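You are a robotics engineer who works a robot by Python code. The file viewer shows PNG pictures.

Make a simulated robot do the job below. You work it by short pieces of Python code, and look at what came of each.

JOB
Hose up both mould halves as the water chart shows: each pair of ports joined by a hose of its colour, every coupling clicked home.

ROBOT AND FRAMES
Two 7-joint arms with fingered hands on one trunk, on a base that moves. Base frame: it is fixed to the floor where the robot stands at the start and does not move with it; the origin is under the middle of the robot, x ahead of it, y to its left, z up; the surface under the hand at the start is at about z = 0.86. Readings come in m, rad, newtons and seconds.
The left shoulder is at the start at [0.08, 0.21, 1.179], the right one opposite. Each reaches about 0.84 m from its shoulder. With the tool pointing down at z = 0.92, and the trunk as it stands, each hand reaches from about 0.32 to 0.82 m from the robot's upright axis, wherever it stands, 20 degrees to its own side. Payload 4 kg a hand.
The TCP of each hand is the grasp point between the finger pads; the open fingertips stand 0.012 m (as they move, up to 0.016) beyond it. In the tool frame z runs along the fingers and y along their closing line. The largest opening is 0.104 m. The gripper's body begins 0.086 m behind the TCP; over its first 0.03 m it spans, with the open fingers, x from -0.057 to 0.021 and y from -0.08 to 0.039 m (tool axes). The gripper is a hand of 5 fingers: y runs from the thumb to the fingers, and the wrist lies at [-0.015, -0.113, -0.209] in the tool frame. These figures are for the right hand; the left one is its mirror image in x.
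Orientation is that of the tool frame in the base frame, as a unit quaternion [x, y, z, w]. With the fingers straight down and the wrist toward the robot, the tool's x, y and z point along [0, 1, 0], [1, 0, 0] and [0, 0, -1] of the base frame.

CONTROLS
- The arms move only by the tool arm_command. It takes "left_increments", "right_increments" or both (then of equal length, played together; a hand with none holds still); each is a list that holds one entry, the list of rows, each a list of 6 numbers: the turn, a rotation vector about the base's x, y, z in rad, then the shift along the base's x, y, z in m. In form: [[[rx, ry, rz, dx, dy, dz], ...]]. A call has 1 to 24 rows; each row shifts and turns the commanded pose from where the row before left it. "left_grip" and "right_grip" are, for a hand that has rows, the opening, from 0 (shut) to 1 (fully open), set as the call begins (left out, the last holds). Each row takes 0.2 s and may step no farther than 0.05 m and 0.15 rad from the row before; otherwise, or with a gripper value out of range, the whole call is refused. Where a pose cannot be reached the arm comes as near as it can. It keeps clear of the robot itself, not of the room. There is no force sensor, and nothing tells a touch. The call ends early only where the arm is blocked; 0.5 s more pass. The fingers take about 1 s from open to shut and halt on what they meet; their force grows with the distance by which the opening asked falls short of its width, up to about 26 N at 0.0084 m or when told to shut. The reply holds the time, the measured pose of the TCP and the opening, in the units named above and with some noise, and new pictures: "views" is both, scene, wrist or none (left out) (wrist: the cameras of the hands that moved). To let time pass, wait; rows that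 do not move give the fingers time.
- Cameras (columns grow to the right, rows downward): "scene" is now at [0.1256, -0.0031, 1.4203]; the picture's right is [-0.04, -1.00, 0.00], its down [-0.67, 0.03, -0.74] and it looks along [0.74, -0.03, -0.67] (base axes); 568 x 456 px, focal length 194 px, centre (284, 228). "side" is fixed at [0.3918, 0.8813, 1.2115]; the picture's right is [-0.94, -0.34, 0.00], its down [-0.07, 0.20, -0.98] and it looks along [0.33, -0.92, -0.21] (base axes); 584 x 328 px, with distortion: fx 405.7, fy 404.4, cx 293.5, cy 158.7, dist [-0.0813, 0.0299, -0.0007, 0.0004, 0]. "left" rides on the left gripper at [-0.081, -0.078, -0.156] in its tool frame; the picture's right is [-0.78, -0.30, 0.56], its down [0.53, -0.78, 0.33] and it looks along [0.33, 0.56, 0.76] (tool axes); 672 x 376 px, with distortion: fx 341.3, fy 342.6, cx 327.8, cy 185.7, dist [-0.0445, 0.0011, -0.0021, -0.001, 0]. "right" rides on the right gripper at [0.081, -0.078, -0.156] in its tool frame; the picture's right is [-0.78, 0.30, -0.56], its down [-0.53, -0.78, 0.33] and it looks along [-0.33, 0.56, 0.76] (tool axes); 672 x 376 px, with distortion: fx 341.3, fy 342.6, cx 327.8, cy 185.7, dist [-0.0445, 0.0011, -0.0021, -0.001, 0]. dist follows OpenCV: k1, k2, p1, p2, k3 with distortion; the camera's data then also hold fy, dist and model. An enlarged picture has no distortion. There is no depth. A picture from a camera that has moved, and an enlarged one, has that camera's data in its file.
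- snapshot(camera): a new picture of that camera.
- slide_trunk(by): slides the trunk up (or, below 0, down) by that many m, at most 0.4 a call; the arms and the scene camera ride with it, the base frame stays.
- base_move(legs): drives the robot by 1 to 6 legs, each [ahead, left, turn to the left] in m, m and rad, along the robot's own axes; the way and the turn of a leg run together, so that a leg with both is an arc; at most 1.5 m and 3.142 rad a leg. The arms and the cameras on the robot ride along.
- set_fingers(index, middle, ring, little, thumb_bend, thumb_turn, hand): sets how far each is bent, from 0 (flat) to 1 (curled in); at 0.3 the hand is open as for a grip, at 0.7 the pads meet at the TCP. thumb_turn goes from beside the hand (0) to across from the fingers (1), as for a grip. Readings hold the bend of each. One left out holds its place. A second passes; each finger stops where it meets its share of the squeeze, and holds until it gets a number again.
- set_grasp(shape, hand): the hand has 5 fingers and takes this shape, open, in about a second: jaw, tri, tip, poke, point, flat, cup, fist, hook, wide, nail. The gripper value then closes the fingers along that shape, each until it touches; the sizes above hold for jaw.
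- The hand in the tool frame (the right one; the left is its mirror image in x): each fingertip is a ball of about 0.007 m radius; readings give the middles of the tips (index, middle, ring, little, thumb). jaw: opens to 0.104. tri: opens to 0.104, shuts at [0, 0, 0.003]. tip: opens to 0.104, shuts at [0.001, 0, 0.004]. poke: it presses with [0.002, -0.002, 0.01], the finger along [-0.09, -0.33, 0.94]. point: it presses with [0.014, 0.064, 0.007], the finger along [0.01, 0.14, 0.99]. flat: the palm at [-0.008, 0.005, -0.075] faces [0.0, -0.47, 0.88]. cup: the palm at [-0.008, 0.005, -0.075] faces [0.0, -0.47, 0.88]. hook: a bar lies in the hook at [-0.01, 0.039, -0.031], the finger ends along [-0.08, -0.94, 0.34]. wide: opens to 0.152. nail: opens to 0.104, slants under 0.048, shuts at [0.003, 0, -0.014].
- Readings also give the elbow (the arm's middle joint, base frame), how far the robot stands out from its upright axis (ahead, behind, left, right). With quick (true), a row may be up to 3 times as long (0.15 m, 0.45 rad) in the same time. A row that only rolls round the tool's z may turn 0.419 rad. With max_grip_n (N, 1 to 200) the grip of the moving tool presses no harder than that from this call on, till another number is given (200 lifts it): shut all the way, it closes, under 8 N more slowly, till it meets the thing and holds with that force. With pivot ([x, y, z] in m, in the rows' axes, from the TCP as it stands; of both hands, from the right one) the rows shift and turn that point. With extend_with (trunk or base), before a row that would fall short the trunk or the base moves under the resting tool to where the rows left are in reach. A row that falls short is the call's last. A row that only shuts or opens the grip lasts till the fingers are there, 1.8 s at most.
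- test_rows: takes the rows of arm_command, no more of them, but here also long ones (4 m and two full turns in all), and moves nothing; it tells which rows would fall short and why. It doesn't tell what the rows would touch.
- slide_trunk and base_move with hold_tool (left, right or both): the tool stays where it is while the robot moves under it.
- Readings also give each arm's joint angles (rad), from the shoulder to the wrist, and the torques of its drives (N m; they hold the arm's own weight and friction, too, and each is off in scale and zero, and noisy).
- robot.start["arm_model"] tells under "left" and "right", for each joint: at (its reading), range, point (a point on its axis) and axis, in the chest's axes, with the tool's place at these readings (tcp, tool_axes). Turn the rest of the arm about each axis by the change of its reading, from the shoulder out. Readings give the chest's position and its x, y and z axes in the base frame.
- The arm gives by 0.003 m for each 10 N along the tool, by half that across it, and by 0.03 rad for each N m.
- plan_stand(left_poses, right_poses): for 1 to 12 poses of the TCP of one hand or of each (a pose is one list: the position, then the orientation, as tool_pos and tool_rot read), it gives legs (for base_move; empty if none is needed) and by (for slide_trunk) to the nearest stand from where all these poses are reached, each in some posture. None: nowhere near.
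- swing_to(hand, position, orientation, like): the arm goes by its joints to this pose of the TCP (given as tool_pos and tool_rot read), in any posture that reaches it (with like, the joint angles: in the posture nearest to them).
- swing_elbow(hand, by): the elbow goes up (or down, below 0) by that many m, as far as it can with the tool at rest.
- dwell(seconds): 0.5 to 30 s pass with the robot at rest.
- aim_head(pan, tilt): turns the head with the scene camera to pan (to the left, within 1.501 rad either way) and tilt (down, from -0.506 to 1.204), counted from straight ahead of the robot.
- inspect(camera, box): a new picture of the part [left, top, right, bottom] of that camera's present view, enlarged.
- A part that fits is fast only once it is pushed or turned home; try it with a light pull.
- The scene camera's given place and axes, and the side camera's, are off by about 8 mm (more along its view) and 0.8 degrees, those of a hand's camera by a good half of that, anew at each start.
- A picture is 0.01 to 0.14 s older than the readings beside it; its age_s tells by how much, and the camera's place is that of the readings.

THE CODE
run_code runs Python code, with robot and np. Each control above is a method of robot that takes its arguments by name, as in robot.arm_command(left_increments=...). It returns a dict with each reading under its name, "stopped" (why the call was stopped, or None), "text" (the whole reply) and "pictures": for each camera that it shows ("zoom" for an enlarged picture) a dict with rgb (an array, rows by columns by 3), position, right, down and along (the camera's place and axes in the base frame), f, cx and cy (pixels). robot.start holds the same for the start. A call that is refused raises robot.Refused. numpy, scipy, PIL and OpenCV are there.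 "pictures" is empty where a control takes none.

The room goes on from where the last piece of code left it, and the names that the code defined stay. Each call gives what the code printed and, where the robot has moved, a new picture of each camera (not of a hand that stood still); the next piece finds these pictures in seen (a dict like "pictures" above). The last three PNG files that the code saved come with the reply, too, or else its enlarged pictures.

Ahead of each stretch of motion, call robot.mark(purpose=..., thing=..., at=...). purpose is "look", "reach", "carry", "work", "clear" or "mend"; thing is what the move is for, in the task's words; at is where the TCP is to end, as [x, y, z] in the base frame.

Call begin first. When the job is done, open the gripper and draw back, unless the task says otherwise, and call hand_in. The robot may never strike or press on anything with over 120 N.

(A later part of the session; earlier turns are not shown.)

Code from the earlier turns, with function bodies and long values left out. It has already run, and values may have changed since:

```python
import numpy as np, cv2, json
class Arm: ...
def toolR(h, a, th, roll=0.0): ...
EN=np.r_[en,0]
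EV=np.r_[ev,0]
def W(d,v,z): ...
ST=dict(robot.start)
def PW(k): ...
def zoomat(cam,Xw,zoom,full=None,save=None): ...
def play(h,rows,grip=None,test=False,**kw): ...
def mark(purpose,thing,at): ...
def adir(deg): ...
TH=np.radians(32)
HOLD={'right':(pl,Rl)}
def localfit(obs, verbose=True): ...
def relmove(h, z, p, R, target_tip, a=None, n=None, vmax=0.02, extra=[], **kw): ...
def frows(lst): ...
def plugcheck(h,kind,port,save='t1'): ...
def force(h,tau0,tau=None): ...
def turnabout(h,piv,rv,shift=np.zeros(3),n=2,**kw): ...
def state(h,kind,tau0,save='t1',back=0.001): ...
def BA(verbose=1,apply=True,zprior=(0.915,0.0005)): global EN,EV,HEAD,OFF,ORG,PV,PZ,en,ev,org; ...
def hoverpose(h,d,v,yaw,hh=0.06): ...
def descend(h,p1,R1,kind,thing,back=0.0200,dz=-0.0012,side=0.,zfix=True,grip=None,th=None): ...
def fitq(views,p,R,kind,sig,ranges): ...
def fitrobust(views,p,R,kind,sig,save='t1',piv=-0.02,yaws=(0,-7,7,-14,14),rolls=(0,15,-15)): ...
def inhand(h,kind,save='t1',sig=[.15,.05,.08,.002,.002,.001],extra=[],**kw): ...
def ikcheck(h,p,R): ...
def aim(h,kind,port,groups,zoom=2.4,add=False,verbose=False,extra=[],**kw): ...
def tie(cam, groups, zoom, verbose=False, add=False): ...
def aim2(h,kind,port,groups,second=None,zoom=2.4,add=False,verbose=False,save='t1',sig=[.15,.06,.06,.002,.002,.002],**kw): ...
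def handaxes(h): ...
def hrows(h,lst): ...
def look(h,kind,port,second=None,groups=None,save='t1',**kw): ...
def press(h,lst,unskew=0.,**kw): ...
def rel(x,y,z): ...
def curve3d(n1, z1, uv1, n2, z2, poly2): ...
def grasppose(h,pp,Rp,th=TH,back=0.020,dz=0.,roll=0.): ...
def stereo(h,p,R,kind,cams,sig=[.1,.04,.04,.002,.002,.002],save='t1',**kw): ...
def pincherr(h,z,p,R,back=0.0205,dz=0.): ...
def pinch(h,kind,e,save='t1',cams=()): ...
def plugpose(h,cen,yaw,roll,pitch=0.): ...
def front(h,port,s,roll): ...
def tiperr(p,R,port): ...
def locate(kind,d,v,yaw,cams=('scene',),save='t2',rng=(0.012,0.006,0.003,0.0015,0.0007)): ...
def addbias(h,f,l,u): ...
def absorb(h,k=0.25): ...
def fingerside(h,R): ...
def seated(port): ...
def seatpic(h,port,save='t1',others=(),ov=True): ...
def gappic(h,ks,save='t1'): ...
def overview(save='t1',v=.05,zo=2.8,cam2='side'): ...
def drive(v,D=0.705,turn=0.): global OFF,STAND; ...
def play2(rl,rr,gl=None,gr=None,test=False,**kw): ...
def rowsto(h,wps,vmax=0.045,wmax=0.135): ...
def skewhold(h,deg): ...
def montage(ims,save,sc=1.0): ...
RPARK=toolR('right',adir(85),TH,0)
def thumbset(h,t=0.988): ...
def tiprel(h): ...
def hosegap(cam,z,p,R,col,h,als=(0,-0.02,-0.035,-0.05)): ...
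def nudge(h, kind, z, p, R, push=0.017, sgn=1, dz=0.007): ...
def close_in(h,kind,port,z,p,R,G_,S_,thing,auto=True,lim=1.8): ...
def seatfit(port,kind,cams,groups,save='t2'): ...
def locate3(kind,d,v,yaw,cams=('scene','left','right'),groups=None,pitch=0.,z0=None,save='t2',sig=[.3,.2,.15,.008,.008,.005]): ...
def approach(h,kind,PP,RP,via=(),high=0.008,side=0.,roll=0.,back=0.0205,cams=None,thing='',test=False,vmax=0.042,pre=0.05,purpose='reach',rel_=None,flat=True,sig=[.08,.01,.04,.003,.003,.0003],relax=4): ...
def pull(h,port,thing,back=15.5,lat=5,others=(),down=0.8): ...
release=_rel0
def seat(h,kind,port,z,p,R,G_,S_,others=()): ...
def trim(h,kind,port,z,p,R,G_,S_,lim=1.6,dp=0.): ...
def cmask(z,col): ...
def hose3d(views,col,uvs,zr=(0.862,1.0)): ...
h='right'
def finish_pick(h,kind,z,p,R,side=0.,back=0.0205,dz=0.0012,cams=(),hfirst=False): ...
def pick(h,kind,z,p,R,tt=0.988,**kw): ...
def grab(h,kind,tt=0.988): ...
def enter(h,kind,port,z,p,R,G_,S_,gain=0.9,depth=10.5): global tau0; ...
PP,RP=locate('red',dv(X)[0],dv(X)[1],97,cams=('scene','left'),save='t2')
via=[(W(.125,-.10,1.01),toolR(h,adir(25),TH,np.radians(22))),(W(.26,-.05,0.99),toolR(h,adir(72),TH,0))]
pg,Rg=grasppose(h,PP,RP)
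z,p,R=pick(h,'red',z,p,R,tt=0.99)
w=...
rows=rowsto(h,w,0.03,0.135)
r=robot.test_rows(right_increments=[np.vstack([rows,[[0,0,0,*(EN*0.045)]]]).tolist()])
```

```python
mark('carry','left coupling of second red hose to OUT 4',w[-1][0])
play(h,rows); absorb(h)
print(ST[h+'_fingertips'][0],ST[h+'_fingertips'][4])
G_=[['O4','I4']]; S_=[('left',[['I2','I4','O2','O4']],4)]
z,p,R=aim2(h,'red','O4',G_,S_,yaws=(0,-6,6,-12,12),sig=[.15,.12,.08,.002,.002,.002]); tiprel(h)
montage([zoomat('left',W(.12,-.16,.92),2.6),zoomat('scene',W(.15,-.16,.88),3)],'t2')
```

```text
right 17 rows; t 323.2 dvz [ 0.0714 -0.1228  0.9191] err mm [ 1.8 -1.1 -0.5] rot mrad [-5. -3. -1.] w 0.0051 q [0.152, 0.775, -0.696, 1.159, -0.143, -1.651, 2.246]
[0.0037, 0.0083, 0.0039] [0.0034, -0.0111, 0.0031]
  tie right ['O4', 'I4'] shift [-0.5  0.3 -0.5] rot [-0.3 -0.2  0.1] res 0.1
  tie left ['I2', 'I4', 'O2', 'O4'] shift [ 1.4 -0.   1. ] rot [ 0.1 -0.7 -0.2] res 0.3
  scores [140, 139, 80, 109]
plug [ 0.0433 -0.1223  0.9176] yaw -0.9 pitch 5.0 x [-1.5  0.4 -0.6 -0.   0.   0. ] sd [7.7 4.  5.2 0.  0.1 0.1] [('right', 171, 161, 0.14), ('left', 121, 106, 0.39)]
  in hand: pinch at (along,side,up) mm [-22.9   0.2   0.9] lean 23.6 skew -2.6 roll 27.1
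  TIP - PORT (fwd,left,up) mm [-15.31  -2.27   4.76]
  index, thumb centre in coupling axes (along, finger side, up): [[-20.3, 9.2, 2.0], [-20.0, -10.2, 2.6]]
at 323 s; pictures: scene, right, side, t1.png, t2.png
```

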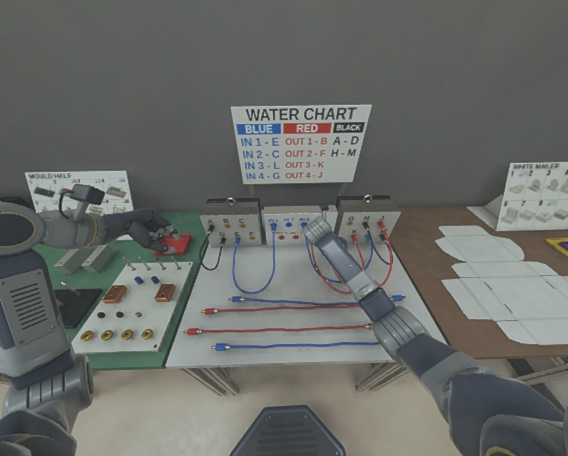

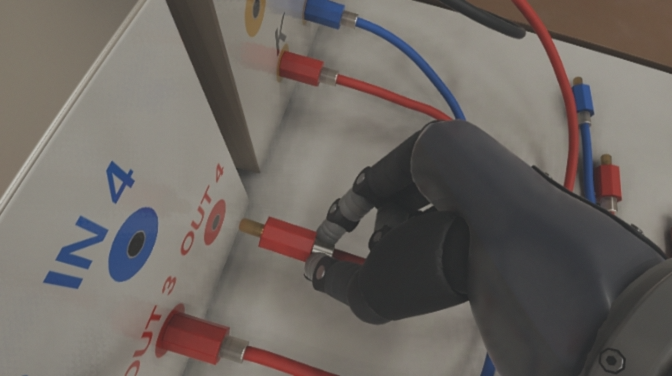

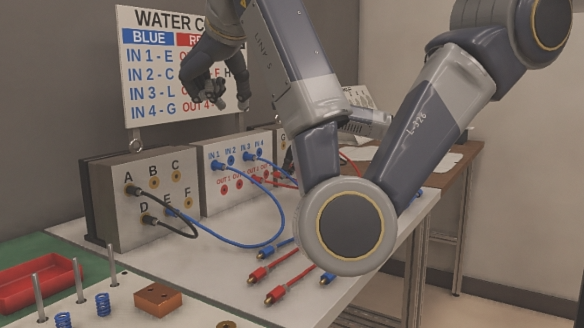

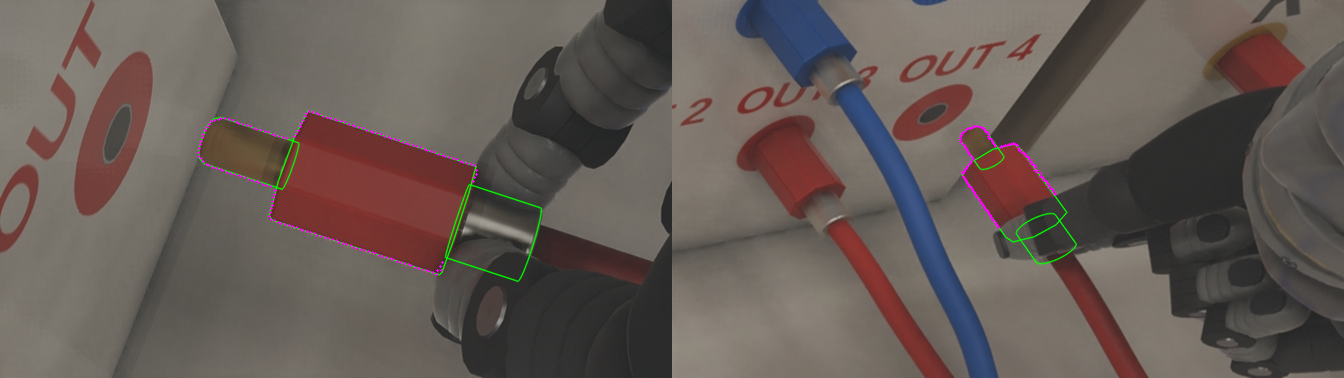

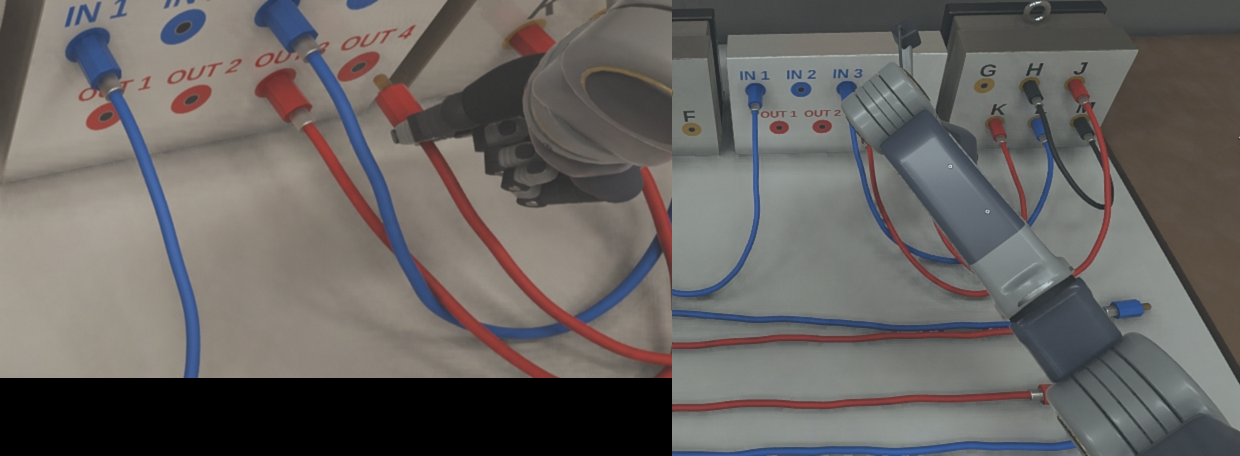

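```python
def plug_in(h,kind,port,z,p,R,G_,S_,thing,others,lim=2.4):
    mark('work',thing+' into '+port,front(h,port,-0.014,0)[0])
    play(h,relmove(h,z,p,R,PW(port)-EN*0.0038,vmax=0.008))
    z,p,R=aim2(h,kind,port,G_,S_); tiprel(h)
    e=tiperr(p,R,port); ang=np.degrees(np.arccos(R[:,0]@EN))
    if not(np.hypot(*e[1:])<lim and ang<3 and e[0]<-1): print('  NOT ENTERED',e.round(1),ang.round(1)); return z,p,R
    z,p,R=enter(h,kind,port,z,p,R,G_,S_)
    e=tiperr(p,R,port)
    if e[0]>3.5 and np.hypot(*e[1:])<2.5: z,p,R=seat(h,kind,port,z,p,R,G_,S_,others=others)
    else: print('  NOT SEATED',e.round(1))
    return z,p,R
G_=[['I4']]; S_=[('left',[['I2','I4','O2']],4)]
z,p,R=plug_in(h,'red','O4',z,p,R,G_,S_,'left coupling of second red hose',('left',))
```

```text
right 2 rows; t 324.0 dvz [ 0.061  -0.1185  0.9179] err mm [ 0.1  2.  -1.4] rot mrad [-5.  5. -4.] w 0.0051 q [0.115, 0.867, -0.691, 1.026, -0.058, -1.674, 2.199]
  tie right ['I4'] shift [-0.8  0.7 -0.3] rot [0. 0. 0.] res 0.0
  tie left ['I2', 'I4', 'O2'] shift [1.5 0.1 0.9] rot [ 0.2 -0.6 -0.2] res 0.3
  scores [148, 148, 82, 103]
plug [ 0.0341 -0.119   0.9142] yaw -0.2 pitch 0.5 x [-0.9 -0.2  0.3 -0.   0.   0. ] sd [7.  4.4 5.6 0.  0.1 0.1] [('right', 167, 163, 0.12), ('left', 104, 79, 0.27)]
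  in hand: pinch at (along,side,up) mm [-22.7  -1.1  -0.1] lean 22.8 skew -2.5 roll 25.6
  TIP - PORT (fwd,left,up) mm [-5.97  1.35 -0.84]
  index, thumb centre in coupling axes (along, finger side, up): [[-20.0, 9.9, 0.5], [-19.8, -9.5, 1.2]]
right 4 rows; t 325.3 dvz [ 0.0469 -0.1218  0.9195] err mm [-2.2 -0.5 -1.5] rot mrad [-3.  8.  1.] w 0.0051 q [0.094, 0.92, -0.674, 0.937, -0.04, -1.642, 2.176]
  F fwd,thumbward,handward 3.9 0.8 0.6 idx [0.0037, 0.0083, 0.0039] thumb [0.0034, -0.0111, 0.0031]
  tie right ['I4'] shift [-0.9 -0.6 -0.1] rot [0. 0. 0.] res 0.0
  tie left ['I2', 'I4', 'O2'] shift [1.4 0.1 0.9] rot [ 0.2 -0.6 -0.2] res 0.3
  scores [117, 117, 66, 103]
plug [ 0.0212 -0.1207  0.9162] yaw 0.6 pitch -2.4 x [ 0.   0.2 -0.2 -0.  -0.  -0. ] sd [7.6 6.7 8.5 0.1 0.1 0.1] [('right', 146, 127, 0.13), ('left', 92, 66, 0.46)]
  in hand: pinch at (along,side,up) mm [-22.1  -0.4   0.6] lean 24.9 skew -2.7 roll 26.6
  TIP - PORT (fwd,left,up) mm [ 6.92  0.06 -0.19]
  rear is off (thumbward,handward) deg -0.1 2.5
  index, thumb centre in coupling axes (along, finger side, up): [[-19.5, 9.5, 1.5], [-19.2, -9.9, 2.1]]
right 3 rows; t 326.6 dvz [ 0.0434 -0.1216  0.9188] err mm [-1.1 -1.7 -0.9] rot mrad [-4. 12. -3.] w 0.0051 q [0.086, 0.927, -0.67, 0.916, -0.038, -1.632, 2.178]
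  F fwd,thumbward,handward 7.2 0.9 1.0 idx [0.0037, 0.0083, 0.0039] thumb [0.0018, -0.0109, 0.0018]
  tie right ['I4'] shift [-0.6  0.5 -0.1] rot [0. 0. 0.] res 0.0
  tie left ['I2', 'I4', 'O2'] shift [ 0.7  0.4 -0.3] rot [-0.3  0.1  1.1] res 0.3
  scores [116, 116, 69, 105]
plug [ 0.0201 -0.1203  0.9153] yaw -0.1 pitch -0.4 x [-0.5  1.  -1.  -0.   0.   0. ] sd [7.7 7.7 9.6 0.1 0.1 0.1] [('right', 141, 129, 0.13), ('left', 81, 51, 0.47)]
  in hand: pinch at (along,side,up) mm [-21.4  -0.7   0.4] lean 22.8 skew -2.5 roll 26.3
  TIP - PORT (fwd,left,up) mm [ 8.05  0.14 -0.16]
  rear is off (thumbward,handward) deg 0.2 0.4
  index, thumb centre in coupling axes (along, finger side, up): [[-18.8, 9.7, 1.1], [-20.5, -9.6, 2.3]]
  press [13.4  4.9 -0.2]
right 5 rows; t 328.1 dvz [ 0.0375 -0.1191  0.9178] err mm [-8.6 -4.  -2.6] rot mrad [ 0. 16. -8.] w 0.0051 q [0.056, 0.965, -0.658, 0.84, -0.03, -1.609, 2.183]
  F fwd,thumbward,handward 21.6 4.2 -2.3 idx [0.0029, 0.0108, 0.0048] thumb [0.0006, -0.0105, 0.0026]
at 328 s; pictures: scene, right, side, t1.png, t2.png
```

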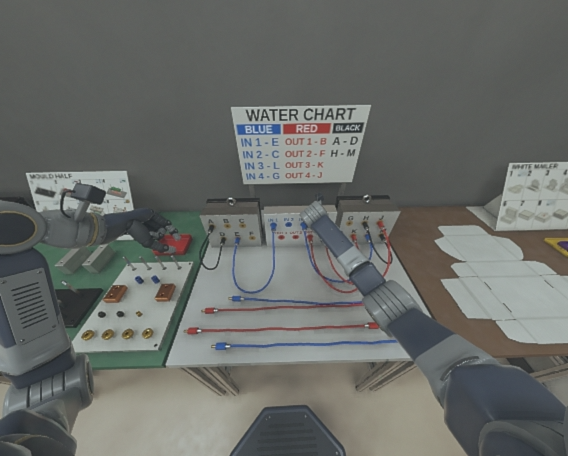

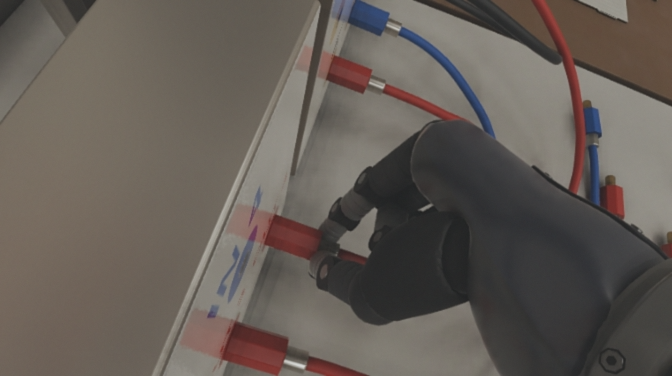

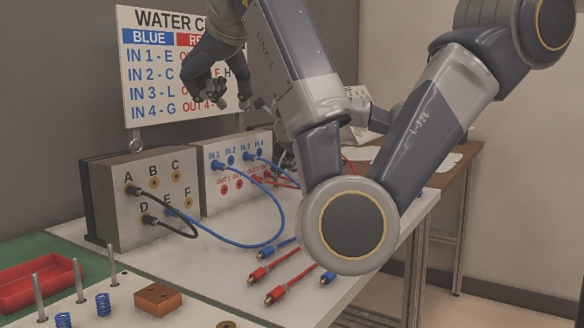

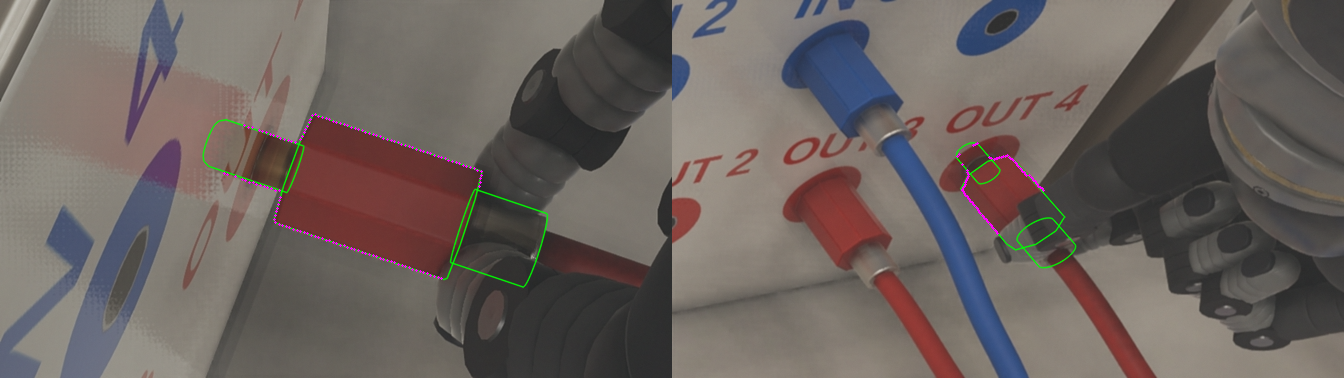

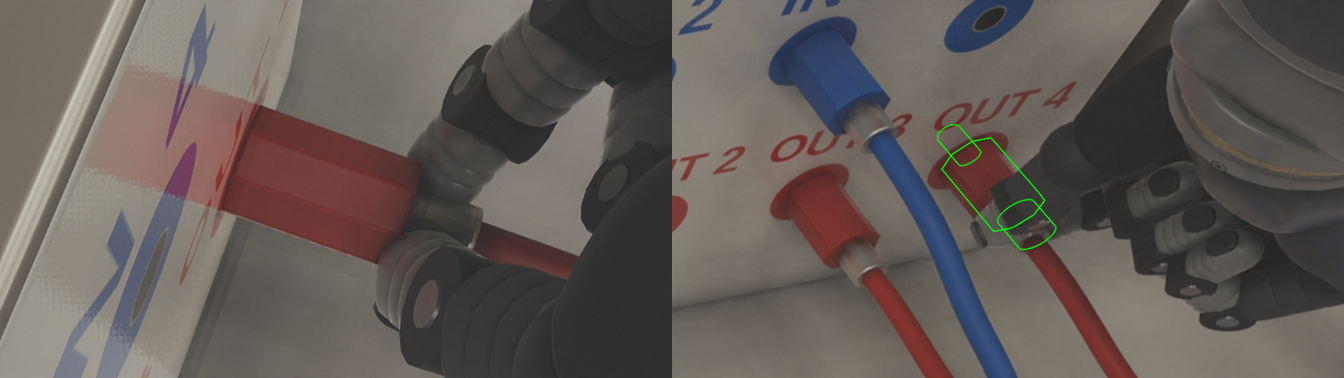

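```python
pull(h,'O4','coupling in OUT 4',back=15.5,lat=5.5,others=('left',),down=1.0)
```

```text
right 3 rows; t 329.3 dvz [ 0.0414 -0.121   0.9193] err mm [ 3.  -0.7  0.9] rot mrad [ 1. -6.  3.] w 0.0052 q [0.091, 0.916, -0.665, 0.935, -0.047, -1.621, 2.178]
  F fwd,thumbward,handward -8.3 -0.4 1.2 idx [0.0037, 0.0095, 0.0052] thumb [0.0039, -0.01, 0.0021]
at 329 s; pictures: scene, right, side, t1.png
```

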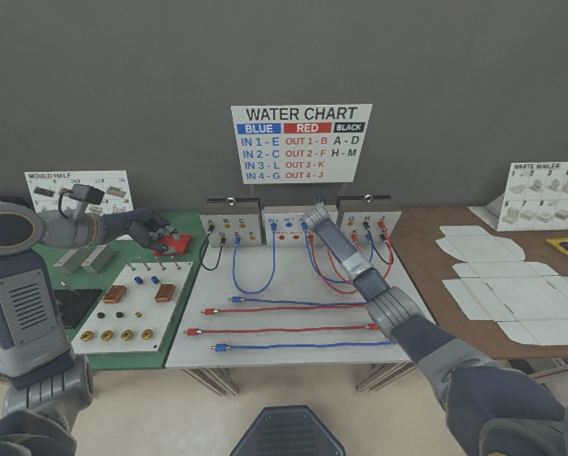

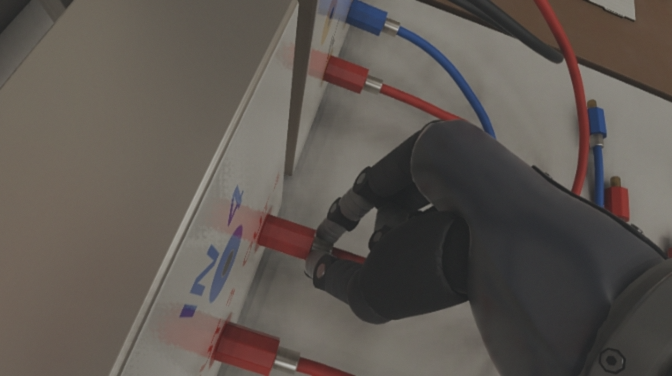

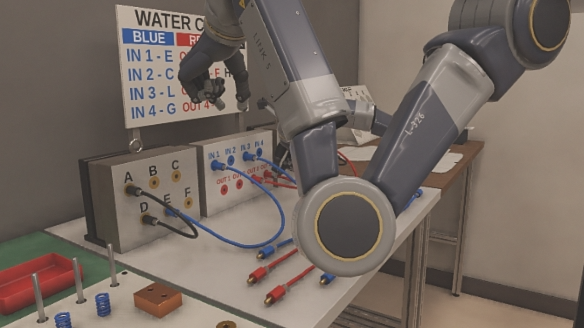

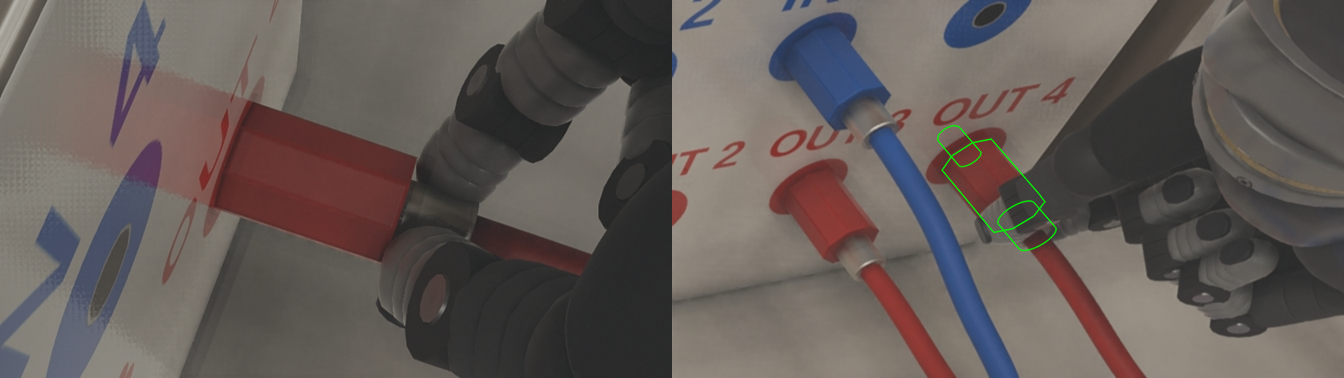

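```python
release(h,'coupling in OUT 4',[(rel(.57,-.21,1.09),toolR(h,adir(35),TH,0)),(rel(.46,-.25,1.16),RPARK)],relax=3.5,out=0.05)
mark('reach','right coupling of third blue hose',W(.25,-.31,.873))
drive(-0.32)
h='left'
overview('t1',v=-.15,zo=2.4,cam2='side')
PP,RP=locate('blue',.255,-.33,-85,cams=('scene','left','right'),save='t2')
for c in('right','scene'): hosegap(c,zoomat(c,PP,5),PP,RP,'red',h)
```

```text
right 2 rows; t 330.2 dvz [ 0.0425 -0.1211  0.9181] err mm [-1.6 -0.9 -0.3] rot mrad [2. 1. 2.] w 0.0255 q [0.086, 0.923, -0.661, 0.916, -0.044, -1.618, 2.176]
right 13 rows; t 333.8 dvz [ 0.2407 -0.1899  1.1607] err mm [0.7 1.2 0.7] rot mrad [ 2. -3.  1.] w 0.0249 q [0.972, 0.911, -0.51, 1.943, 1.136, -1.806, 0.628]
base at [ 0.7091 -0.3138] turn -0.0011
left cmd-meas [ 1.3 -1.3 -0.5]
right cmd-meas [-2.5  3.9 -1. ]
plug [ 0.2566 -0.3293  0.869 ] yaw -84.9 pitch 0.1 x [-1.  -1.2  2.  -0.9 -1.6 -0.4] sd [17.5  4.5  3.1  0.1  0.   0.1] [('scene', 92, 89, 0.3), ('left', 140, 132, 0.34), ('right', 138, 53, 2.64)]
   right red (offset to finger side, width): [(0, []), (-0.02, []), (-0.035, []), (-0.05, [])]
   scene red (offset to finger side, width): [(0, []), (-0.02, []), (-0.035, []), (-0.05, [])]
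at 337 s; pictures: scene, right, left, side, t1.png, t2.png
```

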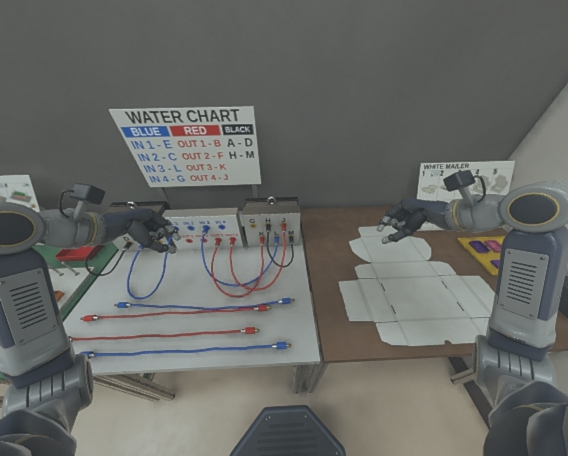

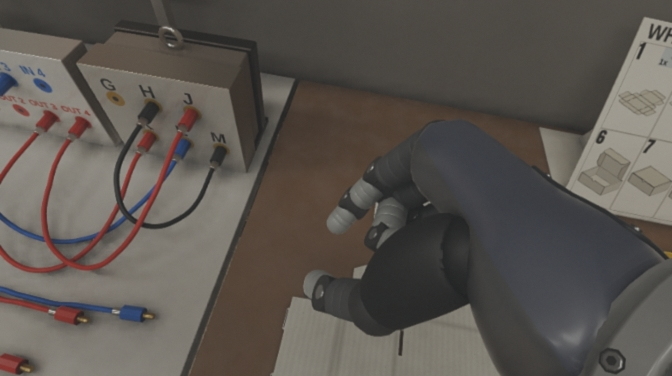

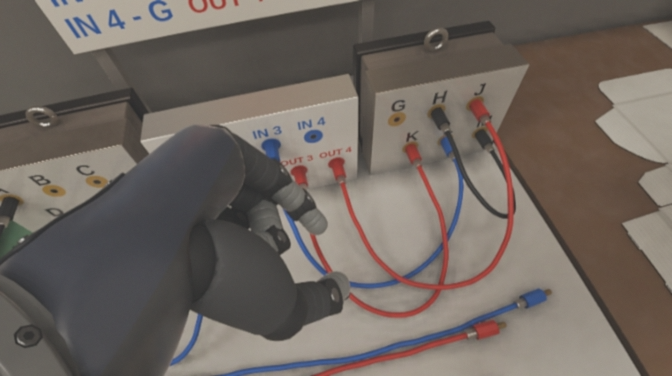

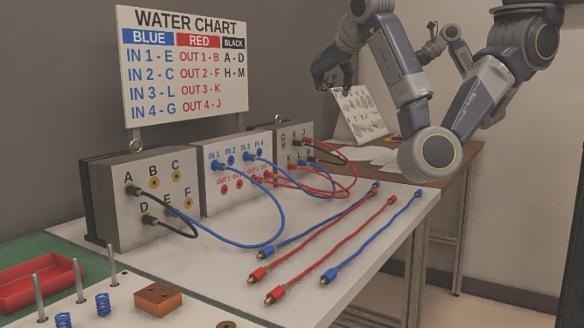

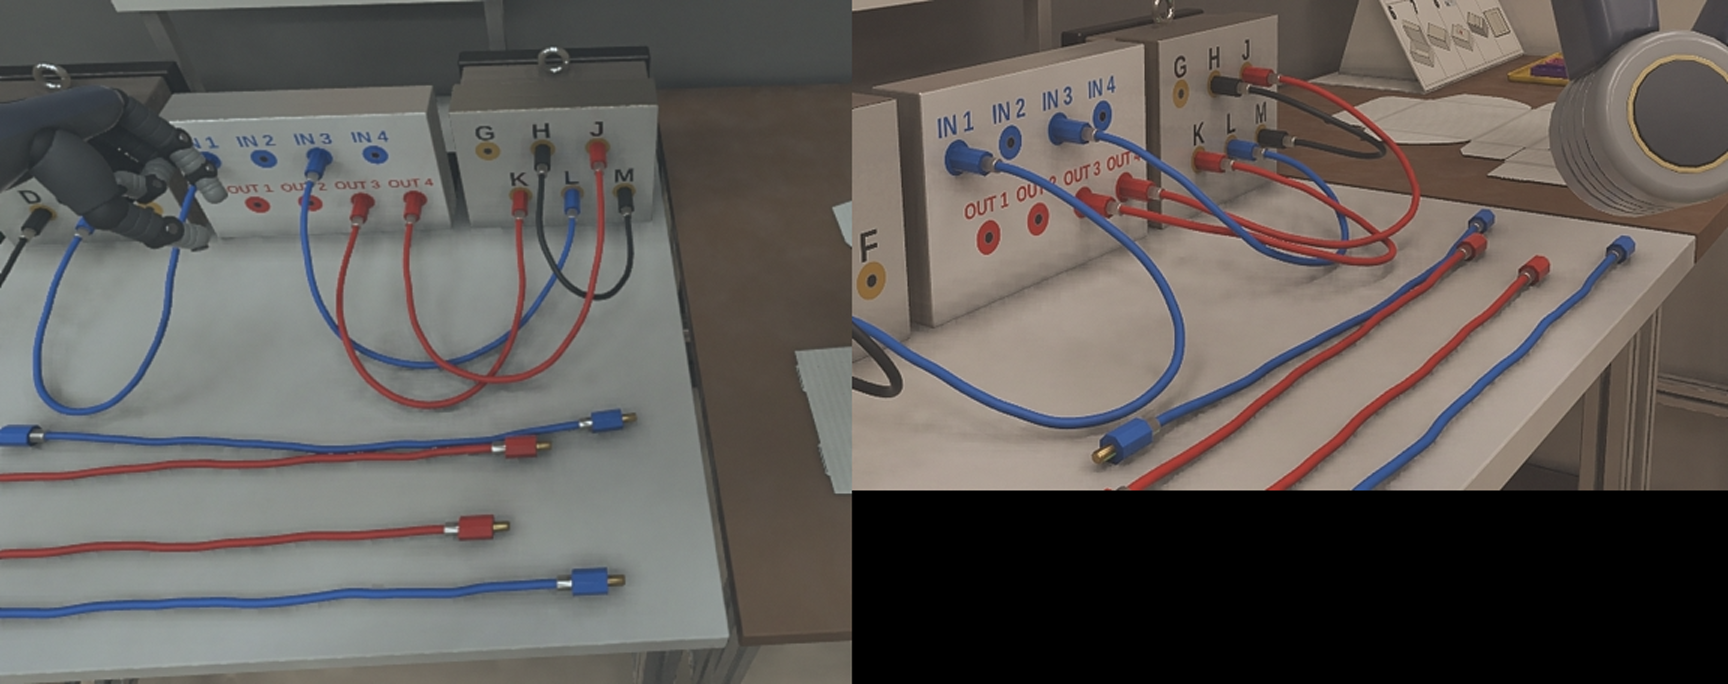

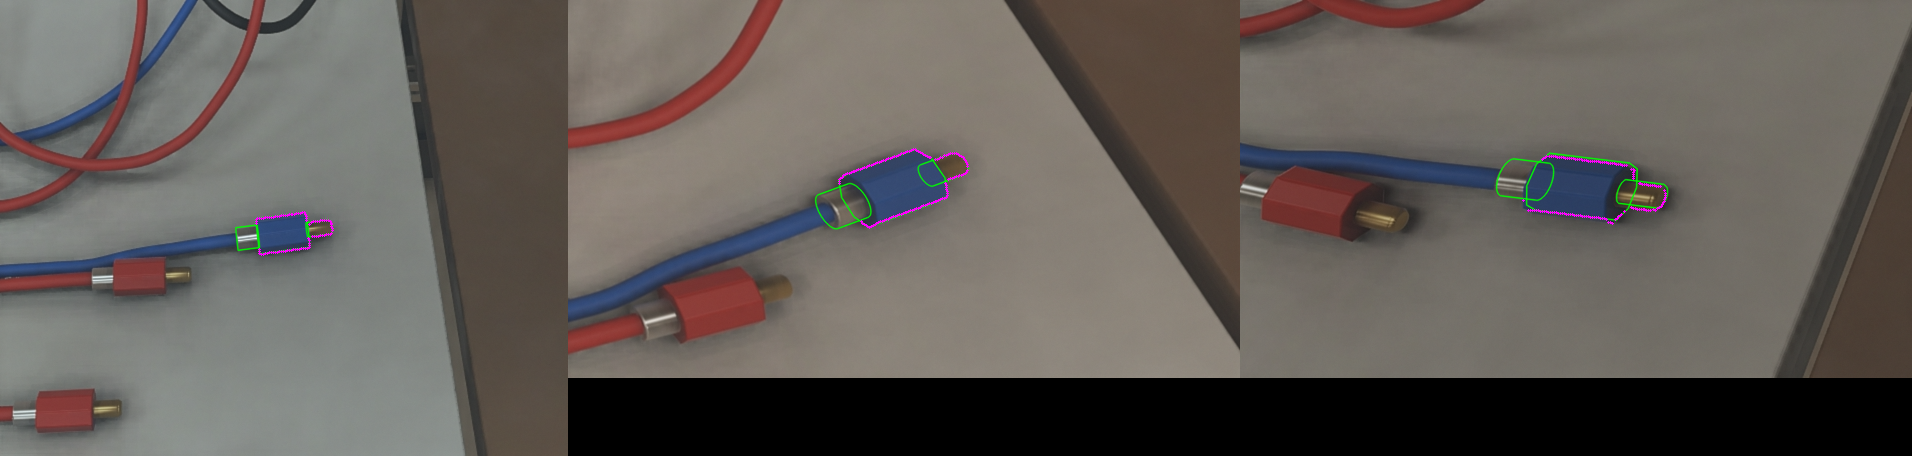

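```python
z,p,R=approach(h,'blue',PP,RP,via=[(W(.275,-.24,1.0),toolR(h,adir(-85),TH,0))],thing='right coupling of third blue hose',cams=())
```

```text
(array([ 0.8 , -0.03, -1.12,  1.82,  0.15, -0.99,  0.56]), np.float64(0.0), np.float64(0.75))
left 11 rows; t 340.1 dvz [ 0.2594 -0.3053  0.8805] err mm [-1.2  1.1 -0.6] rot mrad [ 4. -4.  3.] w 0.0265 q [0.791, -0.066, -1.094, 1.833, 0.14, -0.997, 0.532]
  scores [130, 130]
plug [ 0.2568 -0.3297  0.869 ] yaw -84.9 pitch 0.2 x [ 5.9 -1.1 -0.5 -0.  -0.   0. ] sd [53.5  6.9  3.5  0.1  0.1  0.2] [('left', 165, 150, 0.15)]
  in hand: pinch at (along,side,up) mm [-21.9  -0.5   8.8] lean 31.6 skew -0.1 roll -0.3
pinch err [ 0.7 -1.4 -7.6]
at 340 s; pictures: scene, left, side, t1.png
```

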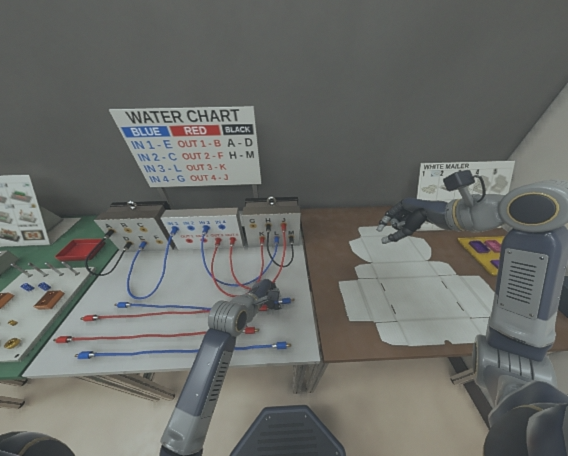

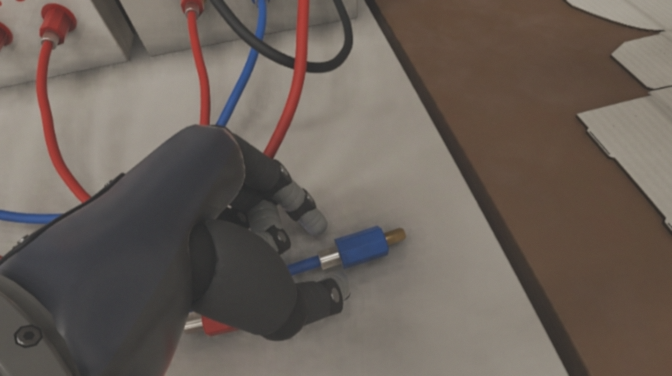

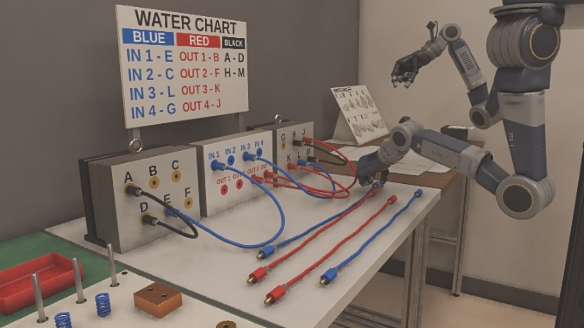

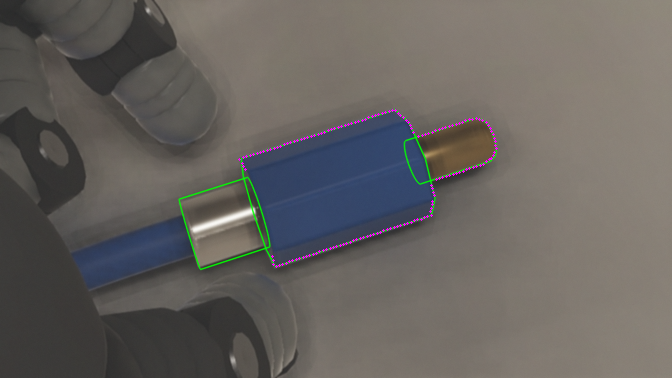

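```python
z,p,R=pick(h,'blue',z,p,R,tt=0.988)
w=[plugpose(h,W(.264,-.328,.91),-82,0,3),plugpose(h,W(.258,-.305,1.0),-72,0,12)]
HOLD[h]=skewhold(h,-3)
w+=[plugpose(h,W(.19,-.255,1.04),-42,0,10),plugpose(h,W(.11,-.218,1.015),-11,0,3),front(h,'G',0.020,0)]
for q in w+[front(h,'G',-0.022,0)]: print(ikcheck(h,*q))
rows=rowsto(h,w,0.03,0.135)
r=robot.test_rows(left_increments=[np.vstack([rows,[[*(EV*np.radians(10)),0,0,0],[0,0,0,*(EN*0.045)]]]).tolist()]); print(len(rows),r['text'][:300])
```

```text
left 2 rows; t 340.8 dvz [ 0.2586 -0.306   0.8738] err mm [-0.8  1.6  0.9] rot mrad [2. 1. 1.] w 0.0265 q [0.787, -0.072, -1.093, 1.808, 0.14, -0.97, 0.527]
left 1 rows; t 342.1 dvz [ 0.2584 -0.3055  0.8733] err mm [-0.6  2.   0.4] rot mrad [ 4. -0.  3.] w 0.0091 q [0.787, -0.072, -1.091, 1.806, 0.14, -0.969, 0.525]
  tips [-0.0019, 0.0077, 0.0029] [0.001, -0.012, 0.002] bend [0.7, 0.94, 0.96, 0.98, 0.65, 1.0]
  scores [126, 126, 124, 126]
plug [ 0.2598 -0.3297  0.8694] yaw -89.6 pitch -0.4 x [ 5.2  0.7  0.3 -0.  -0.   0.1] sd [59.6  9.2  4.2  0.1  0.2  0.5] [('left', 160, 140, 0.18)]
  in hand: pinch at (along,side,up) mm [-21.2   1.4  -0.2] lean 32.1 skew -4.7 roll -2.4
  index, thumb centre in coupling axes (along, finger side, up): [[-21.1, 9.6, 1.2], [-22.4, -10.3, 0.5]]
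  thumb set: tips [-0.0015, 0.0075, 0.0037] [-0.0033, -0.0141, 0.0028] w 0.0067
  scores [125, 125, 124, 125]
plug [ 0.2572 -0.3308  0.869 ] yaw -81.0 pitch -0.3 x [-21.1   1.9   0.6  -0.   -0.    0.1] sd [43.3  9.2  4.6  0.2  0.2  0.5] [('left', 156, 139, 0.15)]
  in hand: pinch at (along,side,up) mm [-22.2   2.1   0.5] lean 32.0 skew 3.9 roll 3.6
  index, thumb centre in coupling axes (along, finger side, up): [[-20.8, 10.1, 0.9], [-21.2, -11.6, 2.6]]
(array([ 0.77, -0.04, -1.05,  1.9 ,  0.23, -1.07,  0.52]), np.float64(0.0), np.float64(0.66))
(array([ 0.83, -0.01, -1.07,  2.13,  0.22, -1.18,  0.77]), np.float64(0.0), np.float64(0.44))
(array([ 0.45,  0.43, -1.05,  2.07, -0.25, -1.58,  1.69]), np.float64(0.0), np.float64(0.43))
(array([-0.03,  0.7 , -0.7 ,  1.55, -0.43, -1.88,  2.04]), np.float64(0.0), np.float64(0.13))
(array([-0.16,  0.89, -0.6 ,  1.08, -0.38, -1.81,  2.22]), np.float64(0.0), np.float64(0.2))
(array([-0.19,  1.02, -0.6 ,  0.84, -0.32, -1.69,  2.25]), np.float64(0.0), np.float64(0.32))
16 every row is in reach
left fingertips at the last pose, as now bent (base frame): [[0.806, -0.227, 0.986], [0.775, -0.232, 1.036], [0.756, -0.23, 1.037], [0.743, -0.229, 1.038], [0.803, -0.249, 0.988]]
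at 343 s; pictures: scene, left, side, t1.png, t2.png
```

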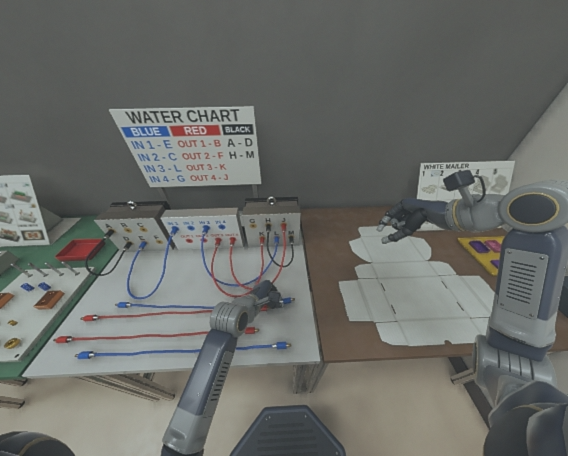

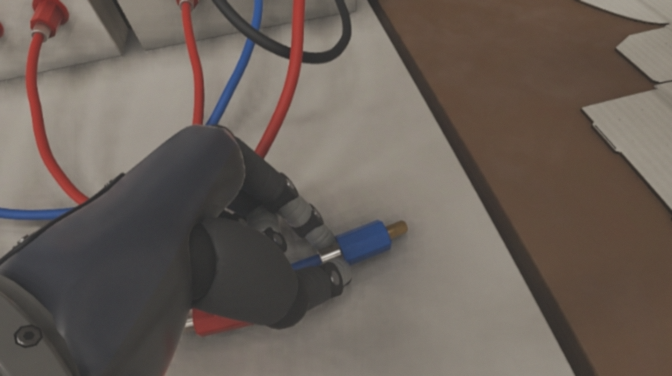

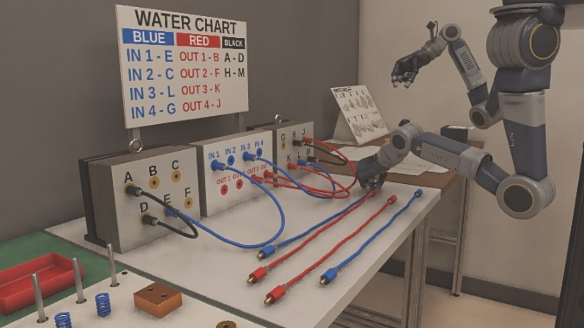

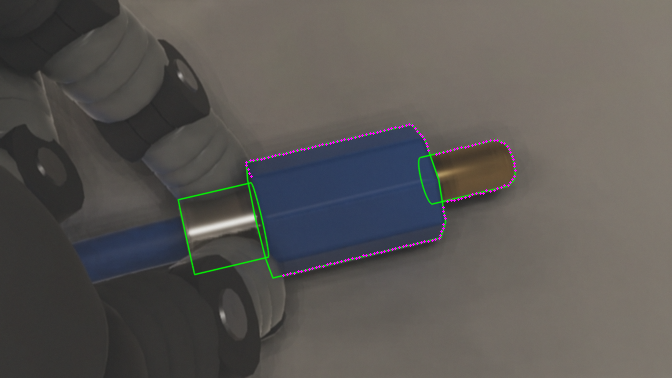

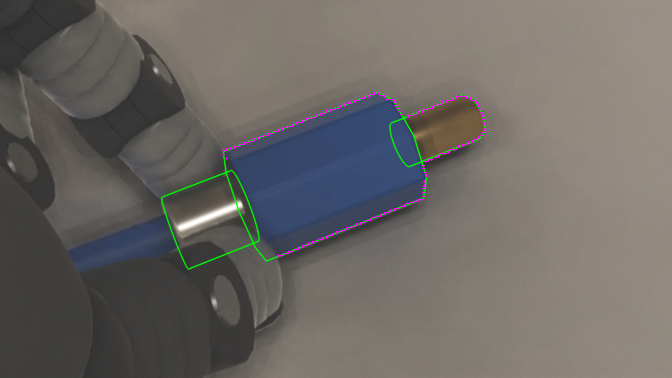

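```python
mark('carry','right coupling of third blue hose to G',w[-1][0])
play(h,rows); absorb(h)
print(ST[h+'_fingertips'][0],ST[h+'_fingertips'][4])
G_=[['G'],['I4']]; S_=[('side',[['I4','I2','O1','O2']],5),('right',[['G']],3.0)]
z,p,R=aim2(h,'blue','G',G_,S_,yaws=(0,-6,6,-12,12),sig=[.15,.12,.08,.002,.002,.002]); tiprel(h)
montage([zoomat('side',W(.2,.0,.9),2.4),zoomat('scene',W(.22,.0,.88),3)],'t2')
```

```text
left 16 rows; t 346.9 dvz [ 0.073  -0.2067  0.9887] err mm [-0.5  2.8  0.1] rot mrad [0. 1. 1.] w 0.0066 q [-0.096, 0.922, -0.74, 1.105, -0.271, -1.843, 2.276]
[-0.0015, 0.0075, 0.0037] [-0.0033, -0.0141, 0.0028]
  tie left ['G', 'I4'] shift [-0.6  0.7 -0.7] rot [-0.4  0.1  0.6] res 0.2
  tie side ['I4', 'I2', 'O1', 'O2'] shift [-0.1 -0.1 -0.1] rot [0.1 0.2 0.1] res 0.1
  tie right ['G'] shift [-1.8  1.1 -0.4] rot [0. 0. 0.] res 0.1
  scores [103, 111, 110, 114]
plug [ 0.0471 -0.2101  0.9891] yaw 1.8 pitch 10.1 x [22.6 -5.2 -1.   0.   0.  -0.1] sd [12.7  5.   2.9  0.   0.   0.1] [('left', 166, 157, 0.37), ('side', 73, 73, 0.17), ('right', 130, 126, 0.29)]
  in hand: pinch at (along,side,up) mm [-22.2   2.5   0.8] lean 21.8 skew 2.7 roll -0.4
  TIP - PORT (fwd,left,up) mm [-19.66   2.79   8.64]
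  index, thumb centre in coupling axes (along, finger side, up): [[-20.9, 10.5, 1.1], [-20.5, -11.2, 2.6]]
at 347 s; pictures: scene, left, side, t1.png, t2.png
```

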